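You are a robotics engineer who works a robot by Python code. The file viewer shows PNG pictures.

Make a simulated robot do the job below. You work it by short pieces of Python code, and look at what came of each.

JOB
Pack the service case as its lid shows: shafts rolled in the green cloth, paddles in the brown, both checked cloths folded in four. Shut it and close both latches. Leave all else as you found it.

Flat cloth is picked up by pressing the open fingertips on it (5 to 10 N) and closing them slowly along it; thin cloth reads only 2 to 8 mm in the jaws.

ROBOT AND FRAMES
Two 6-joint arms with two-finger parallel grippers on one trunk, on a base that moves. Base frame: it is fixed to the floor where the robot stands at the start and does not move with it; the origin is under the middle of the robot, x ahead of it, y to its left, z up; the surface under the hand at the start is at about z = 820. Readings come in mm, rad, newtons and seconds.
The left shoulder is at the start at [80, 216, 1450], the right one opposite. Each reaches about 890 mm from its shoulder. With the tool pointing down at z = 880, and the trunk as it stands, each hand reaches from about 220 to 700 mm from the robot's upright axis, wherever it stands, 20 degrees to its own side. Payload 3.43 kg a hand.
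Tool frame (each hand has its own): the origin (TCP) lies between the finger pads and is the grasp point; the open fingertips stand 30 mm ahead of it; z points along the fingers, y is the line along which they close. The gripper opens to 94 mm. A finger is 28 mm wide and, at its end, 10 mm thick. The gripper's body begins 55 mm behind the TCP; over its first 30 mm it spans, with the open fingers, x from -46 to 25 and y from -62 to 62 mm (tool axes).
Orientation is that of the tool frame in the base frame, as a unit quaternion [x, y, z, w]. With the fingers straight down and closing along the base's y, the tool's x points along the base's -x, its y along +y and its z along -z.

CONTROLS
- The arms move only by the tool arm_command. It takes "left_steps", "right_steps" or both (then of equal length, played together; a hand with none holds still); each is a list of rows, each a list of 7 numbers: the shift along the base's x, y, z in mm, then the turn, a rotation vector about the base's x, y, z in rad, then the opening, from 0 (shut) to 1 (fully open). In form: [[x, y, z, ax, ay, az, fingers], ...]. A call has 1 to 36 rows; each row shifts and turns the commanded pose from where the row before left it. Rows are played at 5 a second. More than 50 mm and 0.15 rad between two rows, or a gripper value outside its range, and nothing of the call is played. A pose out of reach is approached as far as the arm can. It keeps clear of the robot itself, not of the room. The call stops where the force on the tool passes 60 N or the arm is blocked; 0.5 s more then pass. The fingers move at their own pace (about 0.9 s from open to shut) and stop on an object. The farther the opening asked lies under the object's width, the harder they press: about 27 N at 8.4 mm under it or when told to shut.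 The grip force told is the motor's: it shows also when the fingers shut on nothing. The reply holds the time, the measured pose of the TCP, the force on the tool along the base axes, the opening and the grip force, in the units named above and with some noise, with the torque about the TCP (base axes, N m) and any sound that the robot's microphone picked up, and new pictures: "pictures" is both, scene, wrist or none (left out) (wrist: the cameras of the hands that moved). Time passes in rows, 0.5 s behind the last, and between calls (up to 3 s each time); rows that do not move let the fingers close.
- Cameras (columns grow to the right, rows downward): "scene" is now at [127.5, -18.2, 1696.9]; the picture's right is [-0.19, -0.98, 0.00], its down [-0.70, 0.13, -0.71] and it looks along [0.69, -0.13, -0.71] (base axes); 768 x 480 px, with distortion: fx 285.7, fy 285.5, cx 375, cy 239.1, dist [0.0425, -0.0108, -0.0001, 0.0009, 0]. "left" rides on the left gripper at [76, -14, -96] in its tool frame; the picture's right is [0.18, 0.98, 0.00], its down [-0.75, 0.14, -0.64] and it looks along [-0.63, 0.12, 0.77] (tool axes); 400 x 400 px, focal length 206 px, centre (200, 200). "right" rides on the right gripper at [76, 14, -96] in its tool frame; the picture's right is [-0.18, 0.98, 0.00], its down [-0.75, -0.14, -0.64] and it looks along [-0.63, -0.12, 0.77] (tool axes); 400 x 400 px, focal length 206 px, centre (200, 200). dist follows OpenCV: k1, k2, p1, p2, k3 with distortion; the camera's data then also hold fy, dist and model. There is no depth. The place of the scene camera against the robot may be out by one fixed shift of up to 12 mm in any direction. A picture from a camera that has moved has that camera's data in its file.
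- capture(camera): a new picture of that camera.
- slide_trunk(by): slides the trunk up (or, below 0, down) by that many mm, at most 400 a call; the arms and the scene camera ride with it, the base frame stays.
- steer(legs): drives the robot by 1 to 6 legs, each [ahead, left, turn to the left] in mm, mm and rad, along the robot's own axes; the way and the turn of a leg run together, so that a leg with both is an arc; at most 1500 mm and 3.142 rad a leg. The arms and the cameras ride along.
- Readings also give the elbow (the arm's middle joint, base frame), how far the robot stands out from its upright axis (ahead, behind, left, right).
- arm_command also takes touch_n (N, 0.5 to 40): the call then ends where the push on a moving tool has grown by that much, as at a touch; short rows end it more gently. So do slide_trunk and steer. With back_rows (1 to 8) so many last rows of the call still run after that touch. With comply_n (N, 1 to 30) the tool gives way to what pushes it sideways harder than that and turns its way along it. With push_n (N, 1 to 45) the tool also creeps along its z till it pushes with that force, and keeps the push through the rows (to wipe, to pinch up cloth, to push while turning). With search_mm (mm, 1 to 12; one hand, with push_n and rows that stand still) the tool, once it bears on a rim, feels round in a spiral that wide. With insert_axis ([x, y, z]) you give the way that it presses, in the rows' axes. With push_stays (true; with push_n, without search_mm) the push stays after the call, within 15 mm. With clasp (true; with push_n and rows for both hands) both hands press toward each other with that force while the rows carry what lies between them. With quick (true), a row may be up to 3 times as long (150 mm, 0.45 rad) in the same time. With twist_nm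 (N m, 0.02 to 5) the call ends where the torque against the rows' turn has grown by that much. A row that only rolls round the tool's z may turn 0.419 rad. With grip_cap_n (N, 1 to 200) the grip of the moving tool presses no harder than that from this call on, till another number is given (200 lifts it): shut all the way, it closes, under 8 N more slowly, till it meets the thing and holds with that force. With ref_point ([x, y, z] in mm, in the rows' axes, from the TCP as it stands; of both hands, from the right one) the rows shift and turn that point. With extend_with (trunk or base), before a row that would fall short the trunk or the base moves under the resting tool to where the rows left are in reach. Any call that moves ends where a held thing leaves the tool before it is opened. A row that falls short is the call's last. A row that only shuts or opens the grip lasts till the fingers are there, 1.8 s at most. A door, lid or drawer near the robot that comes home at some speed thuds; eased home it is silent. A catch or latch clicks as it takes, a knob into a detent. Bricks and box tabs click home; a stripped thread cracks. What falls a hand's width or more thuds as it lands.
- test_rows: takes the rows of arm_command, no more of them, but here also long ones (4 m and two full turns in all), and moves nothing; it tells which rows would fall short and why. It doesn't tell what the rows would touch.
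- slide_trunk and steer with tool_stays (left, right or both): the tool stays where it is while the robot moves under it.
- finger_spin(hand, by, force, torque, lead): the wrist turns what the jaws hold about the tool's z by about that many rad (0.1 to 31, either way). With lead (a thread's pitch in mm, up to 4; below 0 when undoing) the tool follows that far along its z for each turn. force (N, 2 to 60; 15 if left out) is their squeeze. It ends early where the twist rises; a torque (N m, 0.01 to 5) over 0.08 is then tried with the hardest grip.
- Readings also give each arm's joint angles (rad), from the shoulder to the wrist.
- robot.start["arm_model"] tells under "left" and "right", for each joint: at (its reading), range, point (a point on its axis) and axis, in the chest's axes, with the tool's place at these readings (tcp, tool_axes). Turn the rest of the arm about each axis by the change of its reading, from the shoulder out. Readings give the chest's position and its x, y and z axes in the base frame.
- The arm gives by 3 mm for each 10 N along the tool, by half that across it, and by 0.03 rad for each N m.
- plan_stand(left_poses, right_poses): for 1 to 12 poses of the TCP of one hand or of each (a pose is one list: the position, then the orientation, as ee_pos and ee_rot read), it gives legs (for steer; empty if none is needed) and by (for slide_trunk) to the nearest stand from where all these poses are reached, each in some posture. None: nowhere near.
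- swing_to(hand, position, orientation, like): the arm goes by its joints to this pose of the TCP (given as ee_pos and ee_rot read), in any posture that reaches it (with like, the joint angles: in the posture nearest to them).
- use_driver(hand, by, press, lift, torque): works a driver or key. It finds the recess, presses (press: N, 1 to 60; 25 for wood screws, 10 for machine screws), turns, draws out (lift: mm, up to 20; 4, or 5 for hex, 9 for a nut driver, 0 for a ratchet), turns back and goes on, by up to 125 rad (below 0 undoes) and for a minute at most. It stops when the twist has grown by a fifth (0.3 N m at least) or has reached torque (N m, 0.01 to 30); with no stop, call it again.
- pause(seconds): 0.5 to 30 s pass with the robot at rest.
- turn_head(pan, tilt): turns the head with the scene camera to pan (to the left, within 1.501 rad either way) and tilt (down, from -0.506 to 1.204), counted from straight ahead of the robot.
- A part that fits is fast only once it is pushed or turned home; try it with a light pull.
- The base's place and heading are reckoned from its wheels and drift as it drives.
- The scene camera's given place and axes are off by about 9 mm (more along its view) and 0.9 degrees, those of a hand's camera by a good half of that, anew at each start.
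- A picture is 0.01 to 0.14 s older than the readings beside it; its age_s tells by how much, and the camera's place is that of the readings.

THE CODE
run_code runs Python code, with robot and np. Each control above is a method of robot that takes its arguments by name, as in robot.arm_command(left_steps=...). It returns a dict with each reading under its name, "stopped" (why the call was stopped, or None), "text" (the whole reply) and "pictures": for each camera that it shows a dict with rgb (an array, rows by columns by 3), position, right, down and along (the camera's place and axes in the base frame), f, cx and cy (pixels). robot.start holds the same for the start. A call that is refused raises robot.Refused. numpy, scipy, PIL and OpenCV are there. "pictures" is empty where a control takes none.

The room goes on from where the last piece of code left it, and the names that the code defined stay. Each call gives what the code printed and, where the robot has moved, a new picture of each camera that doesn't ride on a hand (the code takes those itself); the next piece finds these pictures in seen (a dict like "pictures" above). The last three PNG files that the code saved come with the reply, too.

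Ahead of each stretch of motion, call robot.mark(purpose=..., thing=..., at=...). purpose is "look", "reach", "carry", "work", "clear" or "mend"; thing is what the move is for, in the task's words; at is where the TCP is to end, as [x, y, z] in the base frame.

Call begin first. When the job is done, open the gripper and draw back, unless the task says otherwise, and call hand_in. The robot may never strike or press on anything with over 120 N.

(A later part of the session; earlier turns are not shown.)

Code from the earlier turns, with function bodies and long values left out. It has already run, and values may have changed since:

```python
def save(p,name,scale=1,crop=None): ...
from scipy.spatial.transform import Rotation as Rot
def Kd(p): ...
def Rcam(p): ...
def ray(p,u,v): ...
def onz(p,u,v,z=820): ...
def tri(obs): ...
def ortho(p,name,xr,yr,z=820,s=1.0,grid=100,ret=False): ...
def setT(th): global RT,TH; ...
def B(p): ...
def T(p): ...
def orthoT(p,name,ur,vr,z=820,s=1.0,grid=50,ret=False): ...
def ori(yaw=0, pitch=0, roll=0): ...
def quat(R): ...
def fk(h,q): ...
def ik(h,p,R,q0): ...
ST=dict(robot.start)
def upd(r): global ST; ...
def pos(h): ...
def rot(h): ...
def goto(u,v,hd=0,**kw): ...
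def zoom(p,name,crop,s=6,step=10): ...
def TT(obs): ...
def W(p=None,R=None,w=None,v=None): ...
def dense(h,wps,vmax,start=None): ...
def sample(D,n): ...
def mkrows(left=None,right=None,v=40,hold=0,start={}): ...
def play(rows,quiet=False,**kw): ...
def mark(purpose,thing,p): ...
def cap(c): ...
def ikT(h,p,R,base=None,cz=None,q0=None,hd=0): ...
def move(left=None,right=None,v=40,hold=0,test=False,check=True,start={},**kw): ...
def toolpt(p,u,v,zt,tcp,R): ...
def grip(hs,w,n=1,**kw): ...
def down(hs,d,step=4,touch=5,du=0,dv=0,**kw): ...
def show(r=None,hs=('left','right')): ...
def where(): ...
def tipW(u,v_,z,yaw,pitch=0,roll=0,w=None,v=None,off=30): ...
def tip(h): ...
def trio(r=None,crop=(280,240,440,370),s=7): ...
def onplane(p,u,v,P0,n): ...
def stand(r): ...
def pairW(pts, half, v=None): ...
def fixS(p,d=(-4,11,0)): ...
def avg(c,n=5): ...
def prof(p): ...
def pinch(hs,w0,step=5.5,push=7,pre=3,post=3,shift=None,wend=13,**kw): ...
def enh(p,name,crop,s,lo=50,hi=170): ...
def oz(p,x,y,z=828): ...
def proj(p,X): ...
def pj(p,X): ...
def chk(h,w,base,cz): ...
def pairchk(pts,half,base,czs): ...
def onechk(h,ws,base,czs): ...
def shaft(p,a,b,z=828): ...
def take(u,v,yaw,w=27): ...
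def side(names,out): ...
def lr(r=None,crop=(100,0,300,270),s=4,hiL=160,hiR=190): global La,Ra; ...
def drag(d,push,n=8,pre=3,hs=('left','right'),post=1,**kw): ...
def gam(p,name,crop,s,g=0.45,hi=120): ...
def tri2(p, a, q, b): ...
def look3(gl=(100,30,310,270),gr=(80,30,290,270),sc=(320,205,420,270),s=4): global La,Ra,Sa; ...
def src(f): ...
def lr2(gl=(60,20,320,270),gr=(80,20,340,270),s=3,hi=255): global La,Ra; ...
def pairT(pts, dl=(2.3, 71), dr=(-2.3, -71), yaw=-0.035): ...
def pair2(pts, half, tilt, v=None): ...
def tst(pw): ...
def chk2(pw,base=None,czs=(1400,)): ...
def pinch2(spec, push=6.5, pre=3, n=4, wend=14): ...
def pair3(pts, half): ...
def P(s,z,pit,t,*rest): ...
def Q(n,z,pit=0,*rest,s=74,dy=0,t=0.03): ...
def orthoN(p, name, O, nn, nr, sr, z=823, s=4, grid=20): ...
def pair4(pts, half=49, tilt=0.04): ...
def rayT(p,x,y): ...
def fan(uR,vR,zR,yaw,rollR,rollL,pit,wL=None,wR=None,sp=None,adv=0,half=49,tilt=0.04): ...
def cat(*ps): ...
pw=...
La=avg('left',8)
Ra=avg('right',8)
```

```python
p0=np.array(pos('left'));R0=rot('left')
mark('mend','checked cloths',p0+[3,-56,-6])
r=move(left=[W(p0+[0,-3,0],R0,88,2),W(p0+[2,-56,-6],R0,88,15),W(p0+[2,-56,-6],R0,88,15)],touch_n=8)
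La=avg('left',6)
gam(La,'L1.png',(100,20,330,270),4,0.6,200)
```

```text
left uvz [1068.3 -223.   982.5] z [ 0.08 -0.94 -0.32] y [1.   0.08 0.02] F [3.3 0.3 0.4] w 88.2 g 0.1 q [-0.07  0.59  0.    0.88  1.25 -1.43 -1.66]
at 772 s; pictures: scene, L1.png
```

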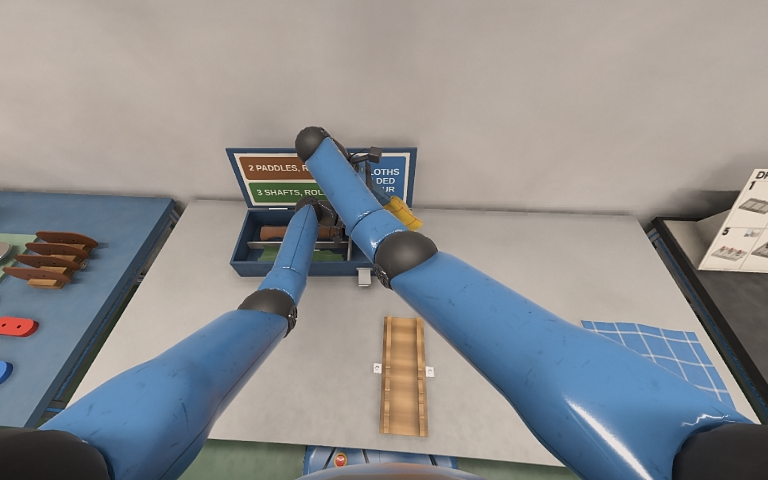

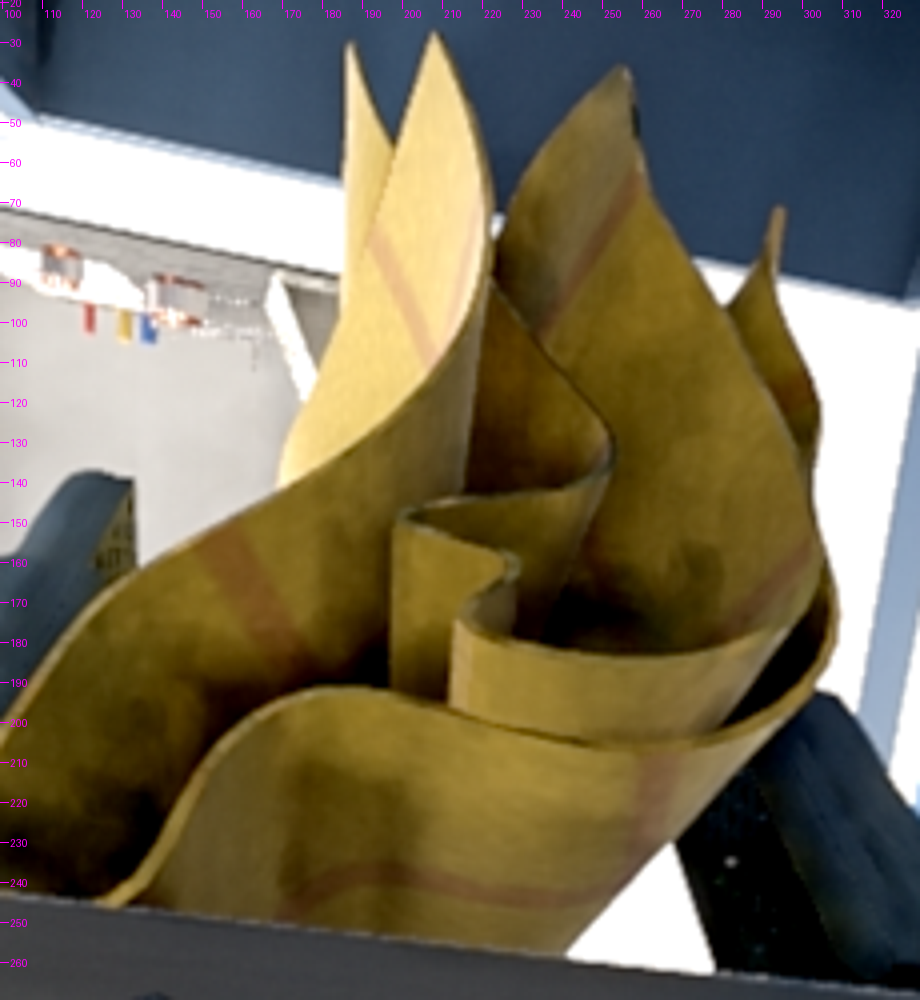

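```python
rows=[[0,0,0,0,0,0,w/94] for w in np.linspace(82,20,9)]
r=play({'left_steps':rows})
La=avg('left',6);Ra=avg('right',6)
gam(La,'L.png',(100,20,330,270),4,0.6,200);gam(Ra,'R.png',(130,60,290,260),5,0.9,255);side(['L.png','R.png'],'LR.png')
```

```text
left uvz [1068.5 -223.9  982.7] z [ 0.08 -0.94 -0.33] y [1.   0.08 0.01] F [2.8 0.2 0.3] w 19.2 g 0.5 q [-0.07  0.59  0.    0.88  1.25 -1.43 -1.65]
at 778 s; pictures: scene, LR.png
```

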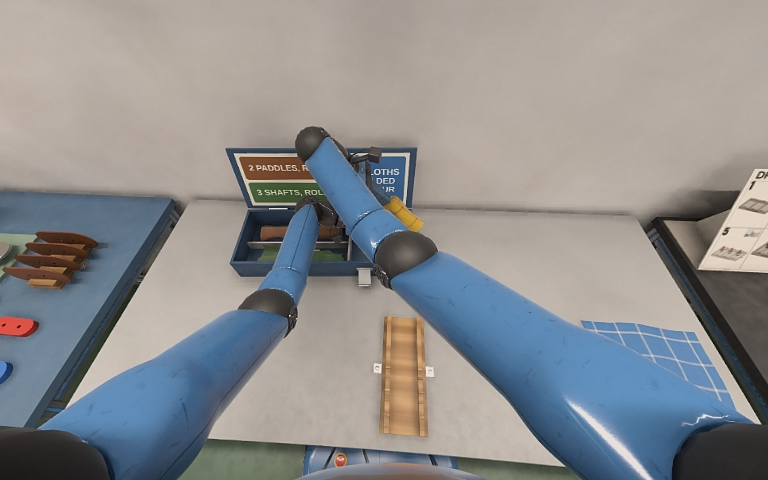

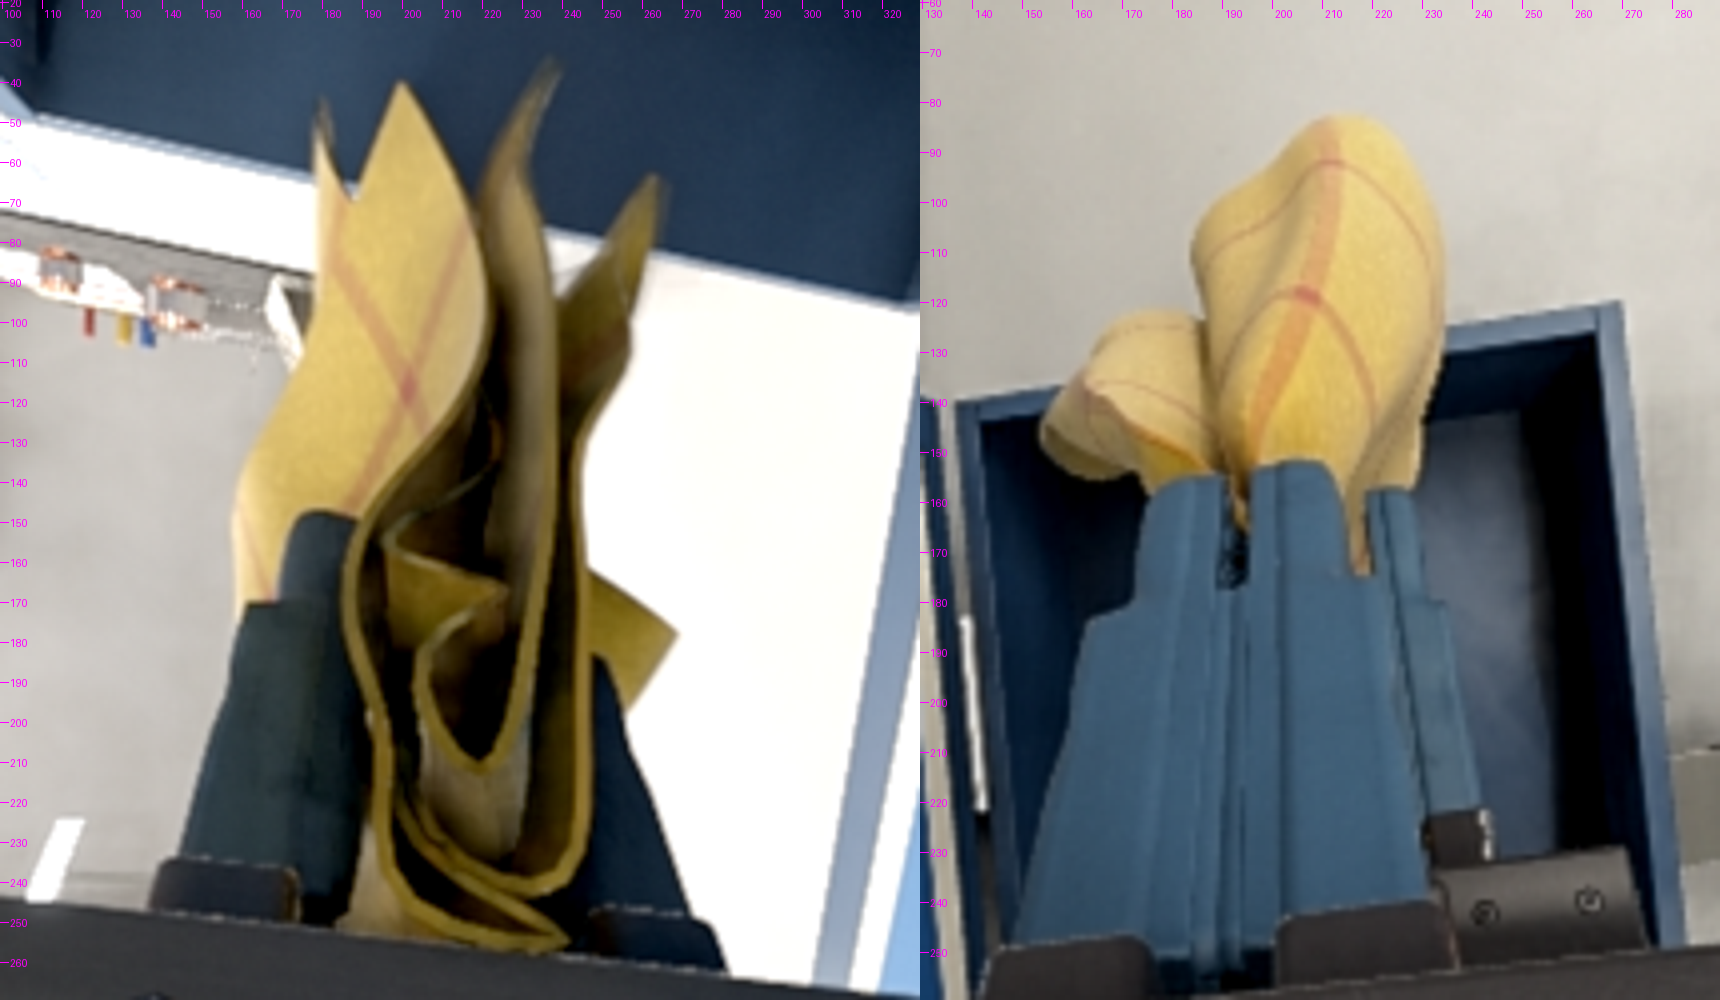

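```python
p0=np.array(pos('left'));R0=rot('left')
r=move(left=[W(p0+[-2,27,13],R0,19,7)],touch_n=8,hold=1)
La=avg('left',6);Ra=avg('right',6)
gam(La,'L.png',(130,10,300,270),4,0.55,160);gam(Ra,'R.png',(130,60,290,260),5,0.9,255);side(['L.png','R.png'],'LR.png')
```

```text
left uvz [1065.9 -196.3  995.2] z [ 0.08 -0.94 -0.33] y [1.   0.08 0.02] F [-0.3 -0.7 -0.3] w 19.2 g 0.4 q [-0.02  0.56  0.    0.96  1.24 -1.49 -1.61]
at 780 s; pictures: scene, LR.png
```

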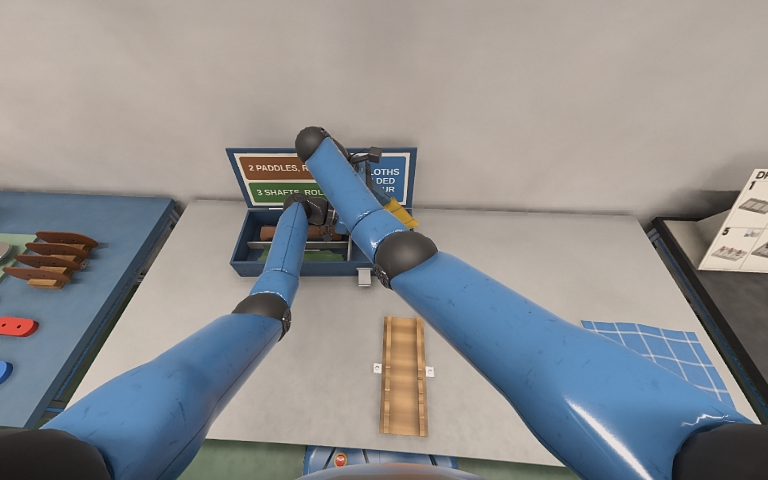

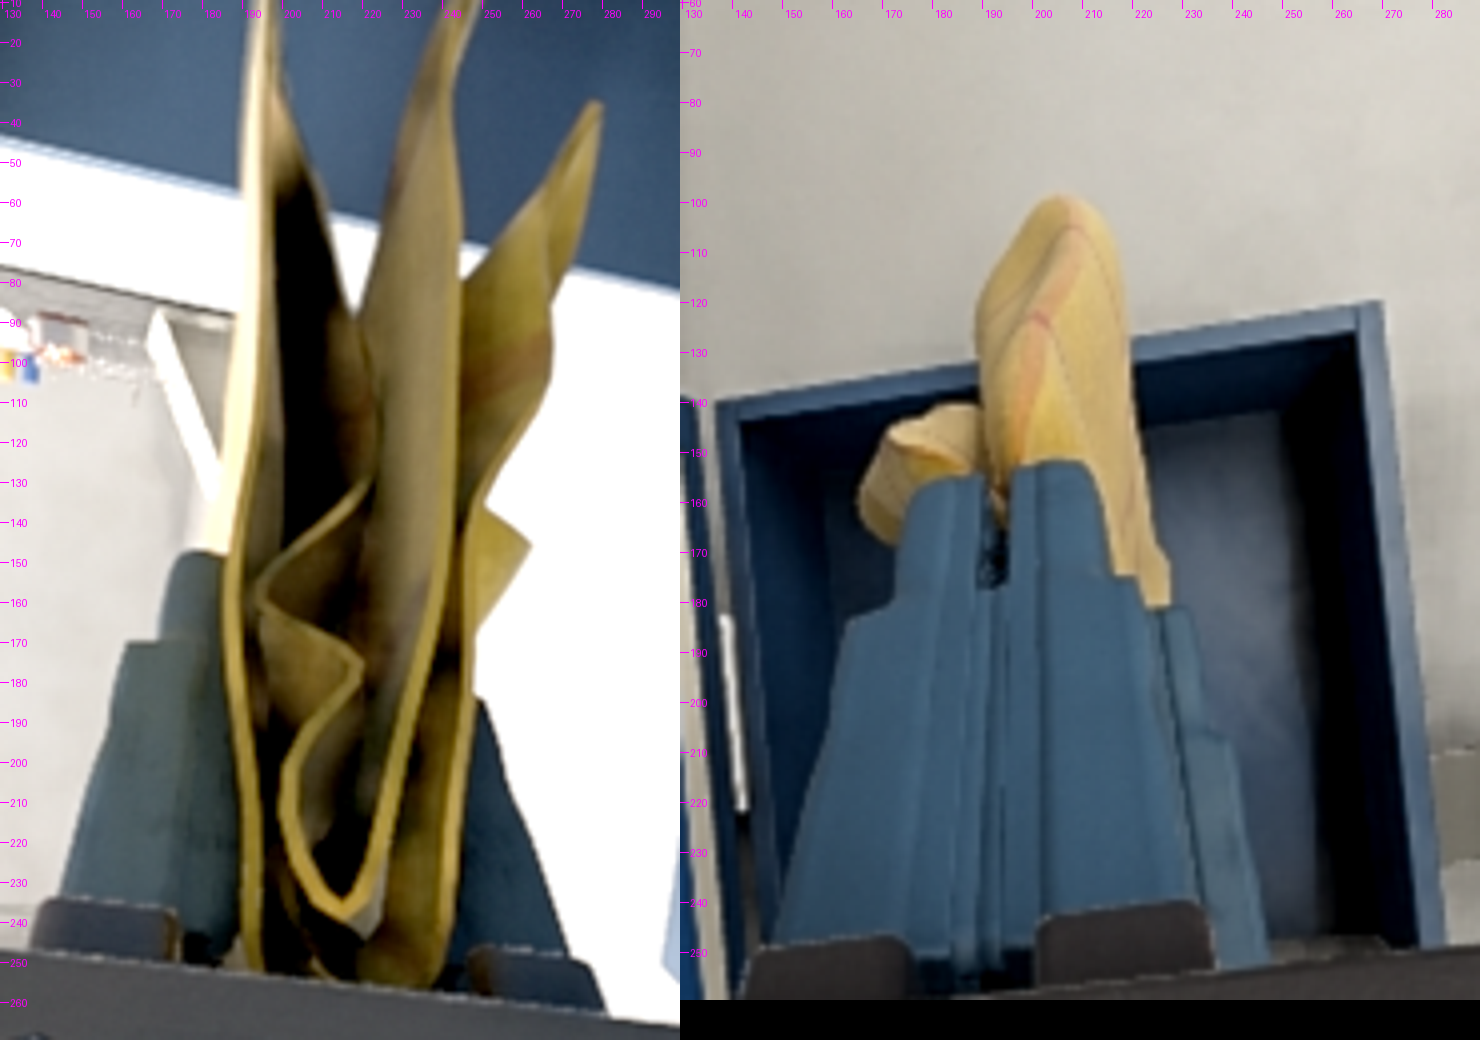

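```python
La=avg('left',8)
gam(La,'L.png',(150,0,300,270),5,0.6,220)
Ct=np.array([1070,-245,1082.])
def corner(p,xy,Rr=198):
    o,d=rayT(p,*xy); b=d@(o-Ct); c=(o-Ct)@(o-Ct)-Rr**2; s=np.sqrt(max(b*b-c,0)); X=o+d*(-b+s); return np.round(X),round(np.degrees(np.arctan2(X[1]-Ct[1],Ct[2]-X[2])),1)
for xy in[(195,5),(247,3),(279,35)]: print(corner(La,xy))
for xy in[(215,238),(218,175),(194,159),(222,128)]: print(corner(La,xy,142))
```

```text
(array([1052., -250.,  885.]), np.float64(-1.3))
(array([1081., -232.,  885.]), np.float64(3.8))
(array([1112., -249.,  889.]), np.float64(-1.2))
(array([1135., -364., 1123.]), np.float64(-109.2))
(array([1119., -362., 1019.]), np.float64(-61.7))
(array([1081., -361., 1001.]), np.float64(-54.9))
(array([1097., -303.,  955.]), np.float64(-24.6))
at 780 s; pictures: L.png
```

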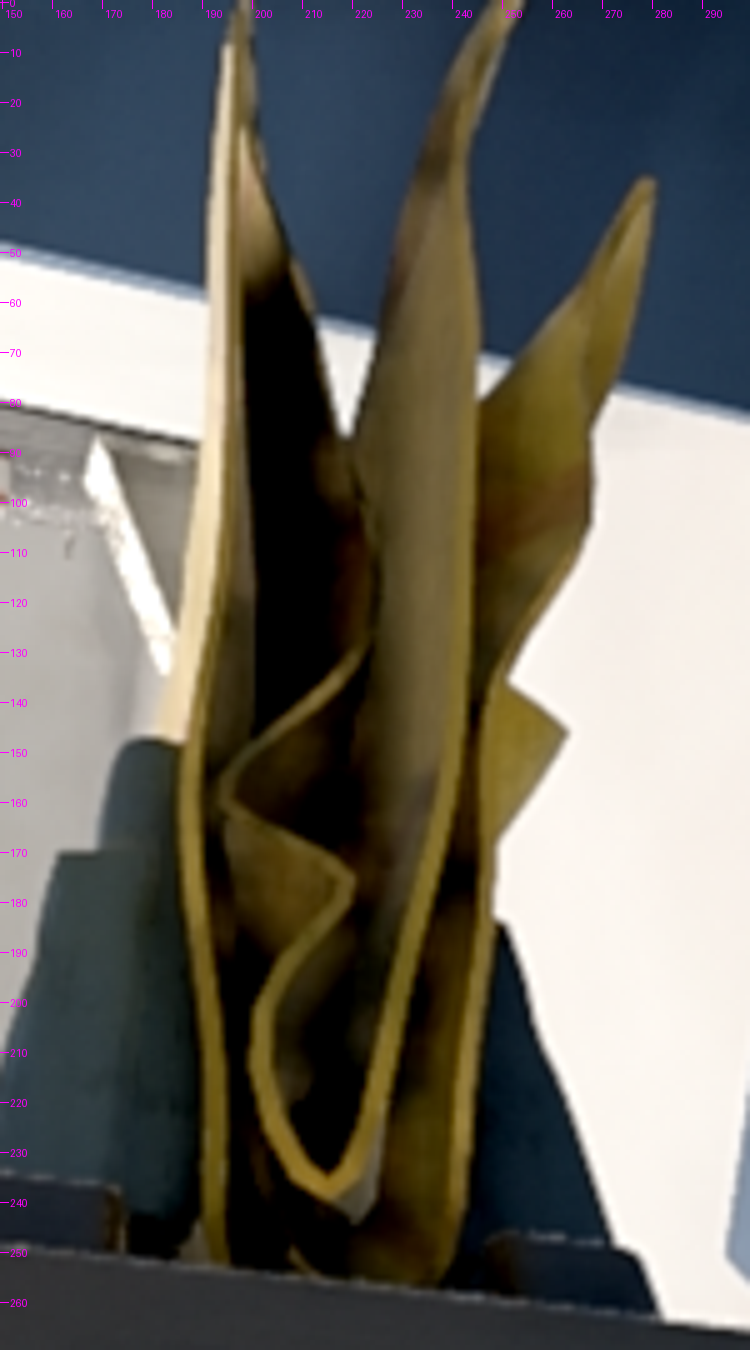

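```python
tR=np.array(tip('right'));tL=np.array(tip('left'));RR0=RT.T@rot('right');RL0=RT.T@rot('left')
Zc=Rot.from_euler('z',0.035).as_matrix()
def rig(u,v,z,roll,pit,dl=0,wL=None,wR=None,sp=None,pitR=None):
    M=Zc@Rot.from_euler('y',-pit).as_matrix()@Rot.from_euler('x',roll).as_matrix()@Rot.from_euler('y',0.05).as_matrix()@Zc.T
    Ml=Zc@Rot.from_euler('y',-pit).as_matrix()@Rot.from_euler('x',roll+dl).as_matrix()@Rot.from_euler('y',0.05).as_matrix()@Zc.T
    c=np.array([u,v,z]); Rr=M@RR0; Rl=Ml@RL0; cl=c+M@(tL-tR)
    return dict(left=[W(cl-30*Rl[:,2],RT@Rl,wL,sp)],right=[W(c-30*Rr[:,2],RT@Rr,wR,sp)])
pw=cat(rig(1085,-250,1045,0.39,0.2,0.03,0,0),rig(1100,-264,1000,0.785,0.35,0.06,0,0))
print(tR,tL,tst(pw))
for h in pw: print(h,[np.round(w['p']+30*(RT.T@w['R'])[:,2]) for w in pw[h]],np.round((RT.T@pw[h][-1]['R'])[:,2],2))
play({'left_steps':[[0,0,0,0,0,0,14/94],[0,0,0,0,0,0,0]]})
mark('carry','checked cloths',pw['right'][-1]['p'])
r=move(**pw,v=25,touch_n=10)
La=avg('left',6);Ra=avg('right',6);Sa=avg('scene')
gam(La,'L.png',(90,0,330,270),3,0.6,220);gam(Ra,'R.png',(90,0,330,270),3,0.7,220);side(['L.png','R.png'],'LR.png')
enh(Sa,'S.png',(320,190,440,290),8,10,200)
```

```text
[1070.59294987 -231.78915041 1069.88919091] [1068.2493018  -224.56503855  985.32690901] every row is in reach
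left [array([1092., -211.,  970.]), array([1110., -199.,  947.])] [ 0.36 -0.37 -0.86]
right [array([1085., -250., 1045.]), array([1100., -264., 1000.])] [ 0.35  0.08 -0.93]
left uvz [1065.8 -196.8  995.3] z [ 0.08 -0.94 -0.33] y [1.   0.08 0.02] F [-0.3  0.8  0.3] w 9.4 g 26.6 q [-0.02  0.56  0.    0.96  1.24 -1.49 -1.61]
left uvz [1100.  -188.1  972.9] z [ 0.36 -0.37 -0.86] y [0.93 0.09 0.35] F [-1.3 -2.7  0.6] w 9.4 g 27.0 q [-0.23  0.52  0.    1.31  0.3  -1.38 -1.35]
right uvz [1089.2 -267.2 1028.6] z [ 0.36  0.08 -0.93] y [-0.93 -0.07 -0.36] F [-3.5 -0.8 -1. ] w 2.1 g 27.2 q [-0.28  0.54  0.    1.5  -0.03 -1.67 -1.35]
at 786 s; pictures: scene, LR.png, S.png
```

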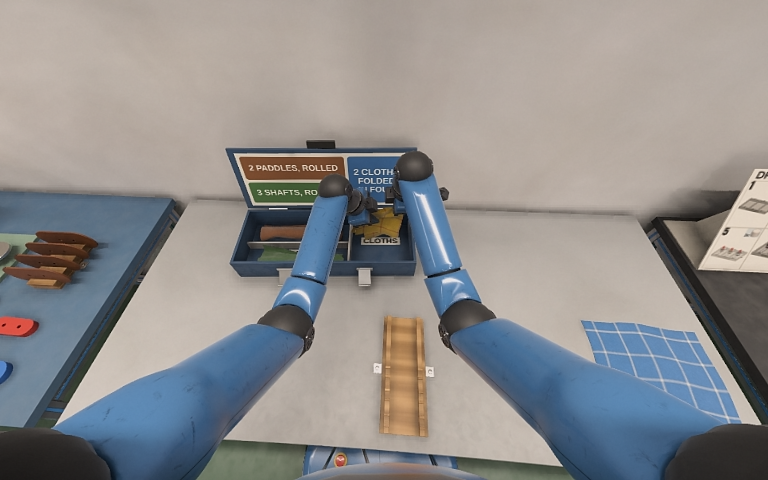

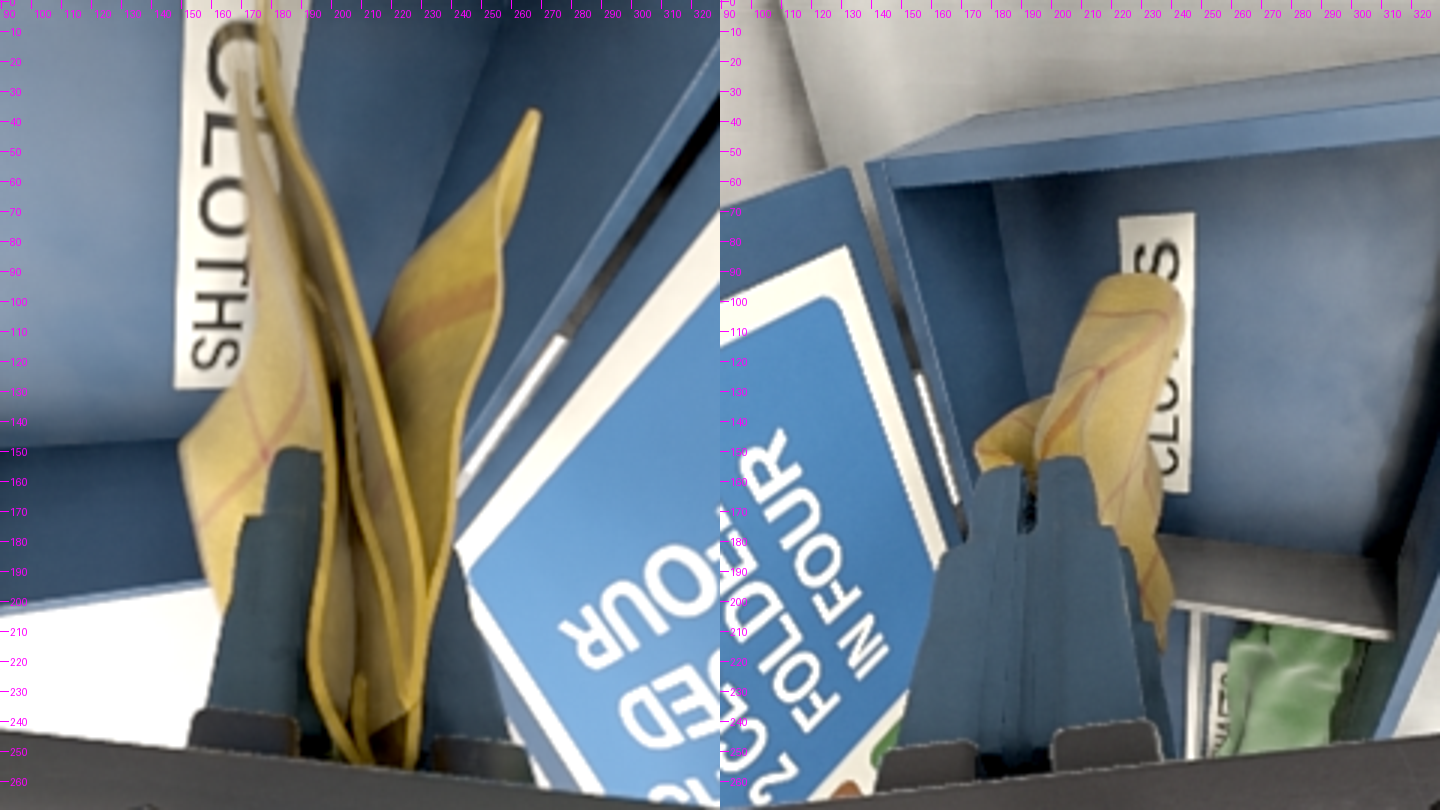

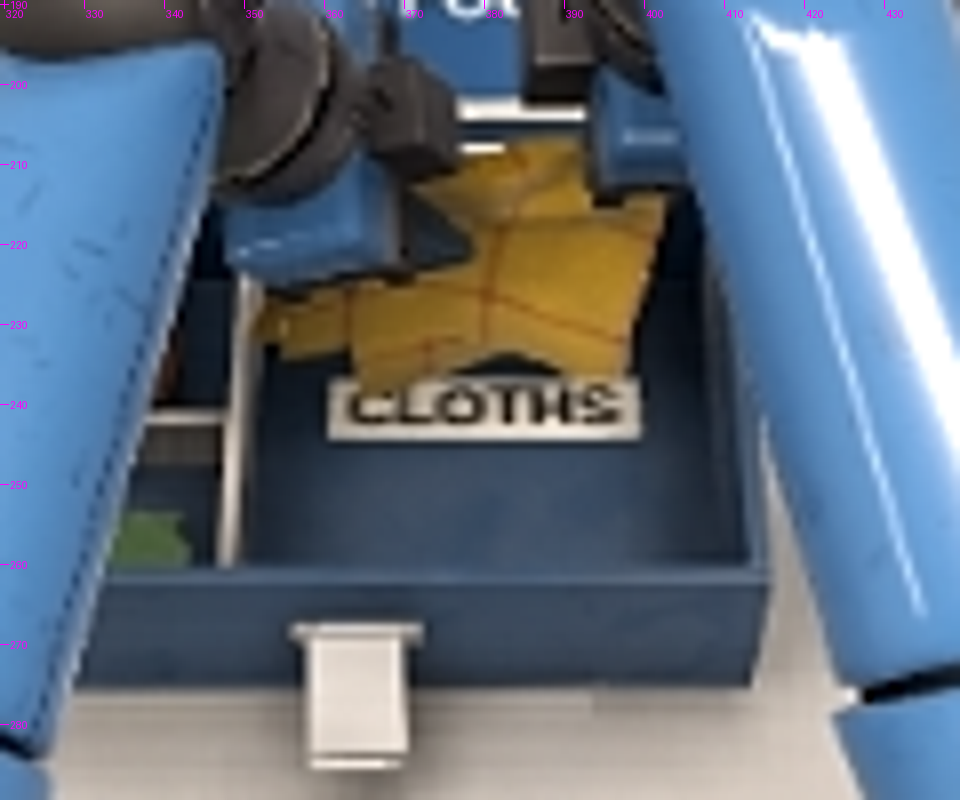

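```python
Sa=avg('scene',12);La=avg('left',8)
gam(Sa,'S.png',(344,200,410,246),16,0.8,150)
gam(La,'L.png',(140,0,280,130),8,0.8,200)
```

```text
at 786 s; pictures: S.png, L.png
```

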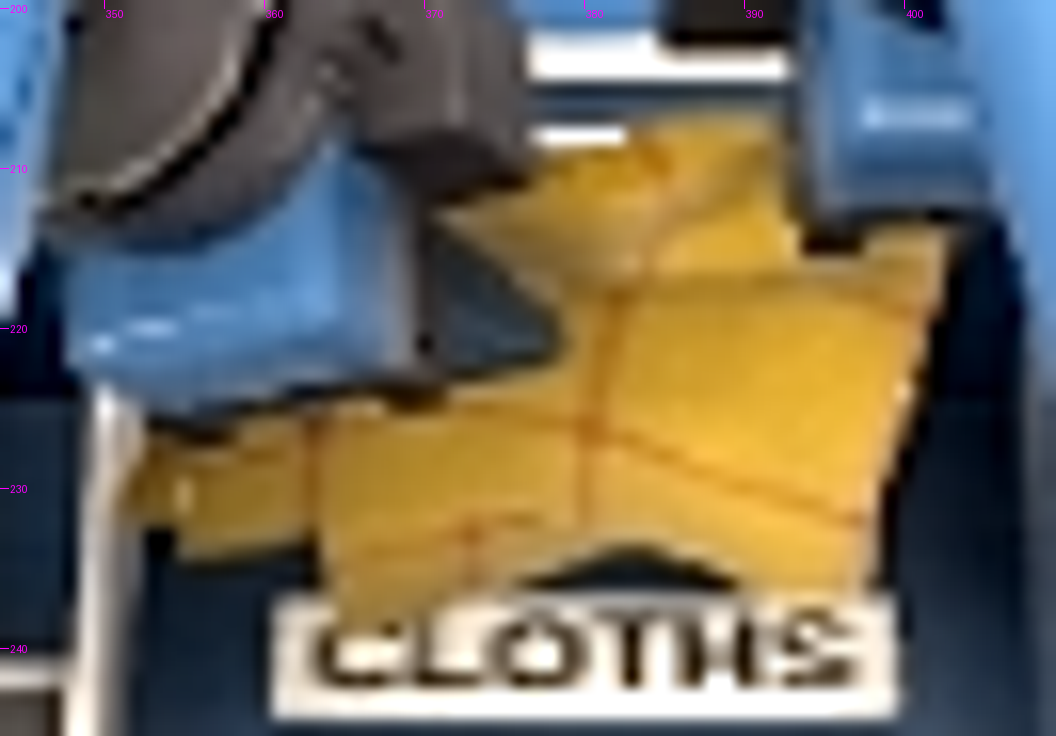

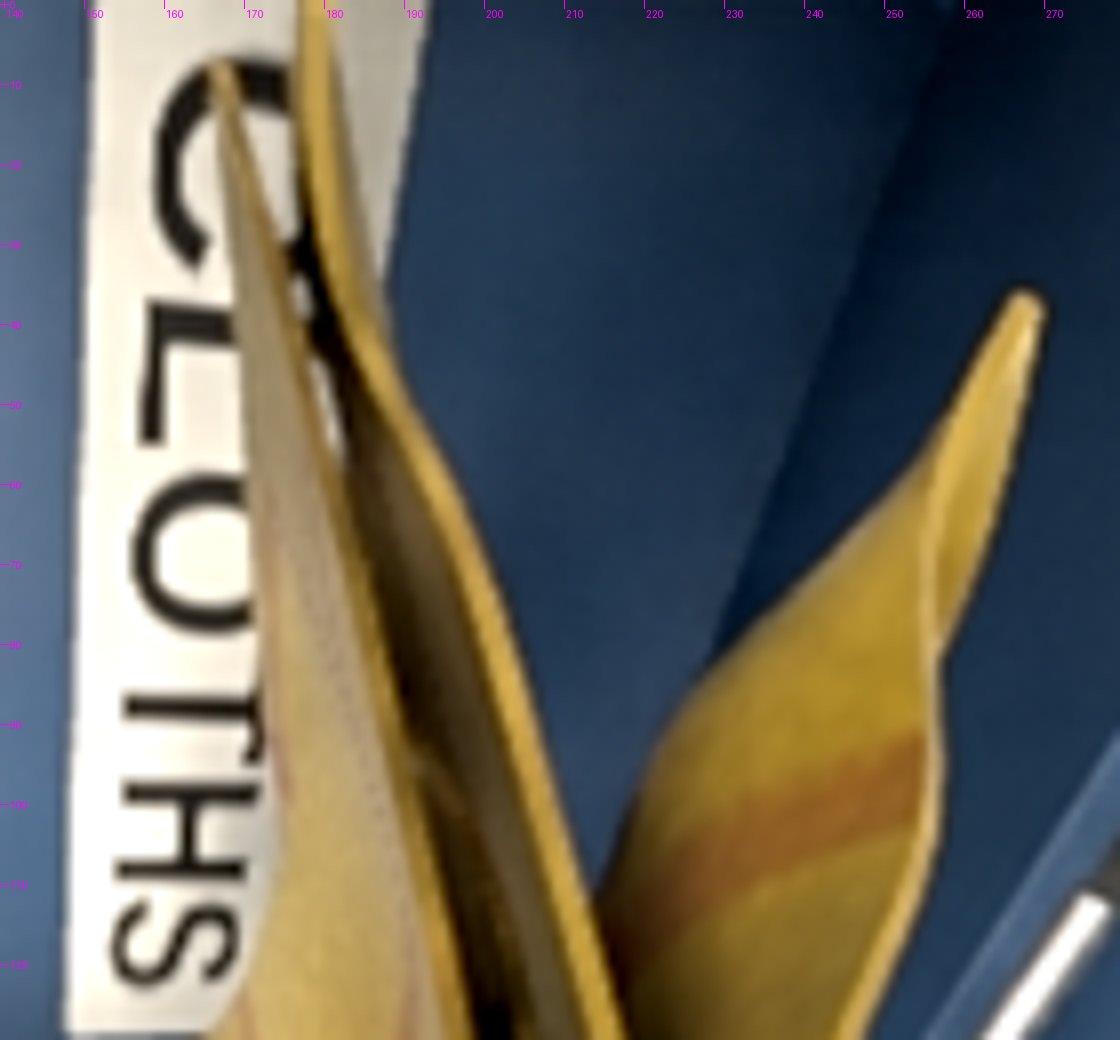

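```python
print(src(ikT))
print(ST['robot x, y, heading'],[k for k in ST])
for vv,yaw in((-80,0),(-60,0.3)):
    pw=pair2([(735,vv,823,yaw,0.1),(800,vv,980,yaw,0.4),(880,vv-40,1130,yaw/2,0.6),(1000,-214,1200,0.035,0.7),(1030,-214,1105,0.035,0.5),(1150,-214,975,0.035,0.35),(1030,-214,836,0.035,0.0)],49,(0.04,0.04))
    print(tst(pw)); chk2(pw,None,(1400,1500))
```

```text
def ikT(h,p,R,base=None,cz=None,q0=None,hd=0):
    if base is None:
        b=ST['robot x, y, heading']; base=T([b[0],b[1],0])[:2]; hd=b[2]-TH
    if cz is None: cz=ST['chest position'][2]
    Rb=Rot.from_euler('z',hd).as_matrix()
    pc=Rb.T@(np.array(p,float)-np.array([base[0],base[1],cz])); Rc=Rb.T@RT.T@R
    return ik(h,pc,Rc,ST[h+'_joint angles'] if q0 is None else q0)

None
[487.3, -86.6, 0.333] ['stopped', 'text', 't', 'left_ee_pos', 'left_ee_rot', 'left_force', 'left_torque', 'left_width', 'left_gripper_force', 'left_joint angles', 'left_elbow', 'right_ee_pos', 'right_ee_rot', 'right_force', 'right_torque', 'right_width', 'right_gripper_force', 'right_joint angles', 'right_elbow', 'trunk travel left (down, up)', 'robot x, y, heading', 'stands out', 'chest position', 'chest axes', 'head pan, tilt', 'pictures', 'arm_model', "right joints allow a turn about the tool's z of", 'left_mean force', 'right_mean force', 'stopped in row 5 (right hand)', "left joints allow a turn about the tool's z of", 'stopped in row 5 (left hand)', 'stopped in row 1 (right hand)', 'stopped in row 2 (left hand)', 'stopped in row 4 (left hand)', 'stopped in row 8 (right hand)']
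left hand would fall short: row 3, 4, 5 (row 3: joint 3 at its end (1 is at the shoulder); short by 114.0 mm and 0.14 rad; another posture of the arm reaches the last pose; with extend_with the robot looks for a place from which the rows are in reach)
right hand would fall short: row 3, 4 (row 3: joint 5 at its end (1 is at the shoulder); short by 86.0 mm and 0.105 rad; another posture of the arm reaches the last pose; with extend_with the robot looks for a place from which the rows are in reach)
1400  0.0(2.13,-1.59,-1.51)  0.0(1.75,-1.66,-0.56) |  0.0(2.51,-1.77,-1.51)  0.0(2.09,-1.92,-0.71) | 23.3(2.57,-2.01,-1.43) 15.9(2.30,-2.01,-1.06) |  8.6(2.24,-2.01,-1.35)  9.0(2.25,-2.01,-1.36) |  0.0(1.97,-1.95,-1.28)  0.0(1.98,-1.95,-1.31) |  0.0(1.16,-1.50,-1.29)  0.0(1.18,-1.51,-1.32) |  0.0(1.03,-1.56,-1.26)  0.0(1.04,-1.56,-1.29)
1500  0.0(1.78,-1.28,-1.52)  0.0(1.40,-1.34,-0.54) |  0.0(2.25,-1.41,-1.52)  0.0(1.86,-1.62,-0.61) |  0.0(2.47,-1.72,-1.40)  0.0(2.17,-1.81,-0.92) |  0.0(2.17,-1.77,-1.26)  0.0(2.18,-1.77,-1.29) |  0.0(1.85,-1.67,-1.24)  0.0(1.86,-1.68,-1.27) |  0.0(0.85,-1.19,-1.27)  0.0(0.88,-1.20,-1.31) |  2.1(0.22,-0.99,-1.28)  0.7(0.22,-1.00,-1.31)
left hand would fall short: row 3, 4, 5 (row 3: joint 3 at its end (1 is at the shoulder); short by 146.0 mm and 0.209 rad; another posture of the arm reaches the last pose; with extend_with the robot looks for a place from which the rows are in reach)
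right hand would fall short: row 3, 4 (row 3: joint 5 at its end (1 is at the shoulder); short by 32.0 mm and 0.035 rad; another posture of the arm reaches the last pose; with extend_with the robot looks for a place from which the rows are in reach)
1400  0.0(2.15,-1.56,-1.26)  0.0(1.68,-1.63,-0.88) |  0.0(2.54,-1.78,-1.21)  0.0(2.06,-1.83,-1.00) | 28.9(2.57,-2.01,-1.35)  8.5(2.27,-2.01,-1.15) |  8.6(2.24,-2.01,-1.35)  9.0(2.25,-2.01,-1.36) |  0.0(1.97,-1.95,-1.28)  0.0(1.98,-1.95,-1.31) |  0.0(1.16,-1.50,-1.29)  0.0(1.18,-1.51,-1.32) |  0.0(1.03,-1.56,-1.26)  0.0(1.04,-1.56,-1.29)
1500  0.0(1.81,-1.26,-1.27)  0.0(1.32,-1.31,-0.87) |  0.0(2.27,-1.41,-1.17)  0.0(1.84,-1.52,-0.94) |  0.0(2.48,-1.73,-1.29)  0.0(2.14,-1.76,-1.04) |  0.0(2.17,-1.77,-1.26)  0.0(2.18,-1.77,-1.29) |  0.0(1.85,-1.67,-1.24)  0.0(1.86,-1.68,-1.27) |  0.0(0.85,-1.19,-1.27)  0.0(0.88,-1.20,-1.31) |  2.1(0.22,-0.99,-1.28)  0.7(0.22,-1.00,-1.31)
at 786 s; pictures: scene
```

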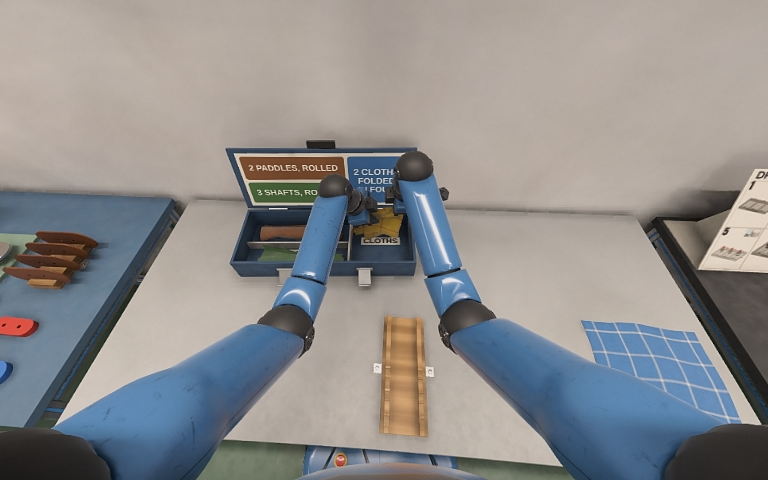

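```python
def rig(u,v,z,roll,pit,dl=0,wL=None,wR=None,sp=None,yaw=0.035):
    Zy=Rot.from_euler('z',yaw).as_matrix()
    M=Zy@Rot.from_euler('y',-pit).as_matrix()@Rot.from_euler('x',roll).as_matrix()@Rot.from_euler('y',0.05).as_matrix()@Zc.T
    Ml=Zy@Rot.from_euler('y',-pit).as_matrix()@Rot.from_euler('x',roll+dl).as_matrix()@Rot.from_euler('y',0.05).as_matrix()@Zc.T
    c=np.array([u,v,z]); Rr=M@RR0; Rl=Ml@RL0; cl=c+M@(tL-tR)
    return dict(left=[W(cl-30*Rl[:,2],RT@Rl,wL,sp)],right=[W(c-30*Rr[:,2],RT@Rr,wR,sp)])
pw=cat(rig(1050,-250,1058,0.785,0.45,0.06,0,0,35),rig(900,-185,1058,0.785,0.55,0.06,0,0,45,0.08),rig(790,-135,995,0.785,0.42,0.06,0,0,40,0.1),rig(745,-128,955,0.785,0.25,0.06,0,0,25,0.1),
       rig(790,-124,925,0.785,0.08,0.06,0,0,15,0.1),rig(850,-118,888,0.785,-0.25,0.06,0,0,15,0.1))
print(tst(pw)); chk2(pw,None,(1400,))
for h in pw: print(h,[np.round(w['p']+30*(RT.T@w['R'])[:,2]) for w in pw[h]],np.round((RT.T@pw[h][-1]['R'])[:,2],2))
```

```text
right hand would fall short: row 4 (row 4: the arm would meet the robot's body; short by 46.0 mm and 0.14 rad; the last pose is in reach with the trunk moved by 100.0 mm; with extend_with the robot looks for a place from which the rows are in reach)
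1400  0.0(1.72,-1.54,-1.31)  0.0(1.84,-1.82,-1.31) |  0.0(2.29,-1.56,-1.36)  0.0(2.23,-1.88,-1.12) |  0.0(2.39,-1.50,-1.55)  0.0(2.19,-1.90,-0.84) |  0.0(2.34,-1.57,-1.60)  0.0(2.13,-1.93,-0.73) |  0.0(2.14,-1.72,-1.51)  0.0(1.91,-1.93,-0.83) |  0.0(1.73,-1.93,-1.40)  0.0(1.40,-1.95,-0.95)
left [array([1066., -185., 1006.]), array([ 918., -119., 1008.]), array([800., -69., 943.]), array([746., -63., 901.]), array([782., -60., 870.]), array([824., -55., 837.])] [-0.16 -0.4  -0.9 ]
right [array([1050., -250., 1058.]), array([ 900., -185., 1058.]), array([ 790., -135.,  995.]), array([ 745., -128.,  955.]), array([ 790., -124.,  925.]), array([ 850., -118.,  888.])] [-0.24  0.05 -0.97]
at 786 s; pictures: scene
```

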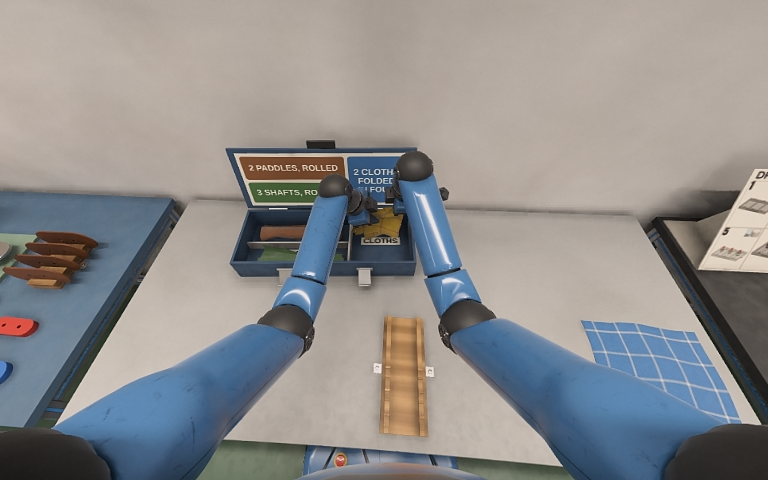

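```python
pw=rig(1040,-255,1062,0.785,0.45,0.06,0,0,35)
mark('mend','checked cloths',(830,-118,915))
r=move(**pw,touch_n=10)
r=goto(320,-100,0.033)
show()
Sa=avg('scene');La=avg('left');Ra=avg('right')
gam(La,'L.png',(0,0,400,270),2,0.8,255);gam(Ra,'R.png',(0,0,400,270),2,0.8,255);side(['L.png','R.png'],'LR.png')
```

```text
left uvz [1042.6 -178.1 1033.9] z [ 0.44 -0.37 -0.82] y [0.9  0.09 0.44] F [-1.1 -1.9 -0.3] w 9.1 g 26.6 q [-0.24  0.36  0.    1.74  0.27 -1.56 -1.3 ]
right uvz [1026.1 -256.8 1088.3] z [ 0.44  0.09 -0.89] y [-0.89 -0.07 -0.44] F [1.2 1.6 0.6] w 2.1 g 27.0 q [-0.35  0.43  0.    1.87 -0.08 -1.85 -1.32]
left uvz [ 920.7  -47.6 1034.2] z [ 0.44 -0.37 -0.82] y [0.89 0.09 0.44] F [-0.3 -1.8 -1.7] w 9.1 g 26.6 q [-0.24  0.35  0.    1.75  0.27 -1.55 -1.3 ]
right uvz [ 904.8 -126.4 1088.7] z [ 0.44  0.09 -0.89] y [-0.89 -0.07 -0.44] F [ 1.9  1.7 -0.1] w 2.1 g 27.5 q [-0.35  0.43  0.    1.87 -0.08 -1.85 -1.32]
at 793 s; pictures: scene, LR.png
```

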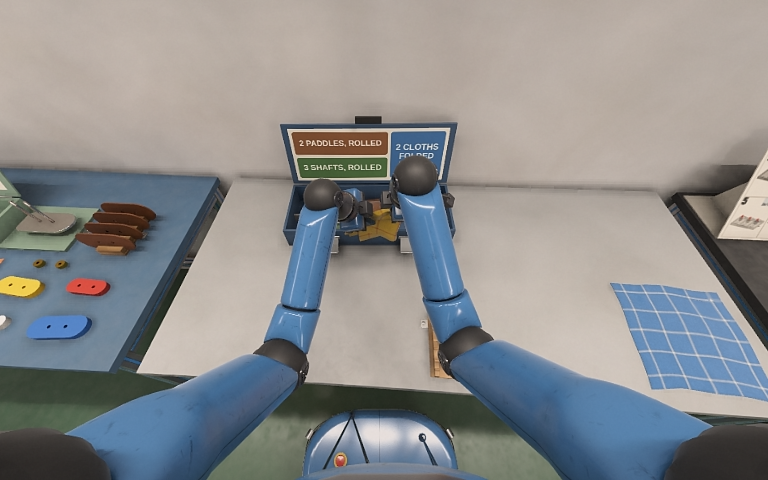

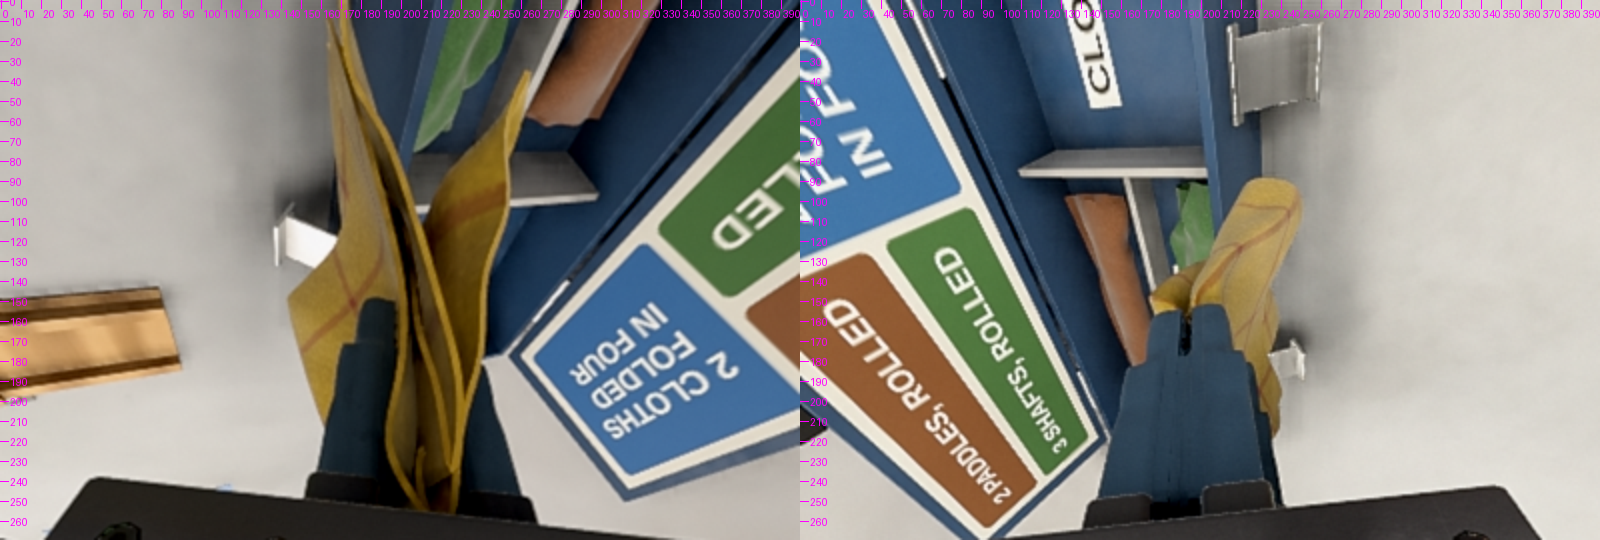

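```python
pw=cat(rig(790,-120,1015,0.785,0.33,0.06,0,0,40),rig(700,-120,968,0.785,0.15,0.06,0,0,30),rig(748,-118,940,0.785,0.02,0.06,0,0,15),rig(800,-116,912,0.785,-0.17,0.06,0,0,15),rig(850,-115,888,0.785,-0.36,0.06,0,0,12))
print(tst(pw)); chk2(pw,None,(1400,))
for h in pw: print(h,[np.round(w['p']+30*(RT.T@w['R'])[:,2]) for w in pw[h]],np.round((RT.T@pw[h][-1]['R'])[:,2],2))
r=move(**pw,touch_n=9)
Sa=avg('scene');La=avg('left');Ra=avg('right')
gam(La,'L.png',(0,0,400,270),2,0.8,255);gam(Ra,'R.png',(0,0,400,270),2,0.8,255);side(['L.png','R.png'],'LR.png')
enh(Sa,'S.png',(310,230,450,350),7,10,220)
```

```text
right hand would fall short: row 2, 3, 4, 5 (row 2: joint 5 at its end (1 is at the shoulder); short by 31.0 mm and 0.07 rad; another posture of the arm reaches the last pose; with extend_with the robot looks for a place from which the rows are in reach)
1400  0.0(2.06,-1.64,-1.21)  0.0(2.15,-1.97,-1.20) |  0.0(2.14,-1.67,-1.13)  5.5(2.22,-2.01,-1.07) |  0.0(1.89,-1.72,-1.16)  5.4(1.95,-2.01,-1.13) |  0.0(1.55,-1.78,-1.18)  4.9(1.56,-2.01,-1.19) |  0.0(1.09,-1.77,-1.22)  0.0(1.01,-1.94,-1.25)
left [array([799., -55., 961.]), array([700., -55., 913.]), array([741., -53., 885.]), array([782., -52., 859.]), array([823., -51., 839.])] [-0.29 -0.39 -0.88]
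right [array([ 790., -120., 1015.]), array([ 700., -120.,  968.]), array([ 748., -118.,  940.]), array([ 800., -116.,  912.]), array([ 850., -115.,  888.])] [-0.34  0.06 -0.94]
TEST: right hand would fall short: row 7 (row 7: joint 5 at its end (1 is at the shoulder); short by 18.0 mm and 0.07 rad; another posture of the arm reaches the last pose; with extend_with the robot looks for a place from which the rows are in reach)
Traceback (most recent call last):
  File "code243", line 4, in <module>
    r=move(**pw,touch_n=9)
  File "code8", line 8, in move
    print('TEST:',t['text']); raise RuntimeError('rows fall short')
                              ^^^^^^^^^^^^^^^^^^^^^^^^^^^^^^^^^^^^^
RuntimeError: rows fall short
at 793 s; pictures: scene
```

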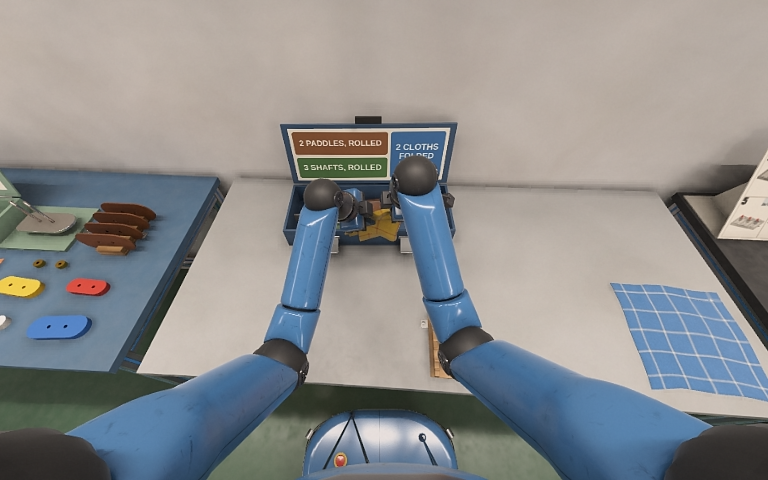

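```python
pw=cat(rig(790,-120,1015,0.785,0.38,0.06,0,0,40),rig(700,-120,966,0.785,0.27,0.06,0,0,30),rig(748,-118,940,0.785,0.13,0.06,0,0,15),rig(800,-116,912,0.785,-0.06,0.06,0,0,15),rig(850,-115,888,0.785,-0.3,0.06,0,0,12))
r=move(**pw,touch_n=9)
Sa=avg('scene');La=avg('left');Ra=avg('right')
gam(La,'L.png',(0,0,400,270),2,0.8,255);gam(Ra,'R.png',(0,0,400,270),2,0.8,255);side(['L.png','R.png'],'LR.png')
enh(Sa,'S.png',(310,230,450,350),7,10,220)
```

```text
left uvz [833.8 -40.4 864.5] z [-0.23 -0.38 -0.89] y [ 0.95  0.09 -0.29] F [0.2 1.6 0. ] w 9.1 g 27.2 q [-0.19  0.42  0.    1.15  0.44 -1.74 -1.23]
right uvz [ 859.4 -117.9  916.7] z [-0.29  0.06 -0.96] y [-0.96 -0.07  0.28] F [ 0.8  0.3 -0.4] w 2.1 g 27.0 q [-0.3   0.57  0.    1.11  0.17 -1.93 -1.25]
at 811 s; pictures: scene, LR.png, S.png
```

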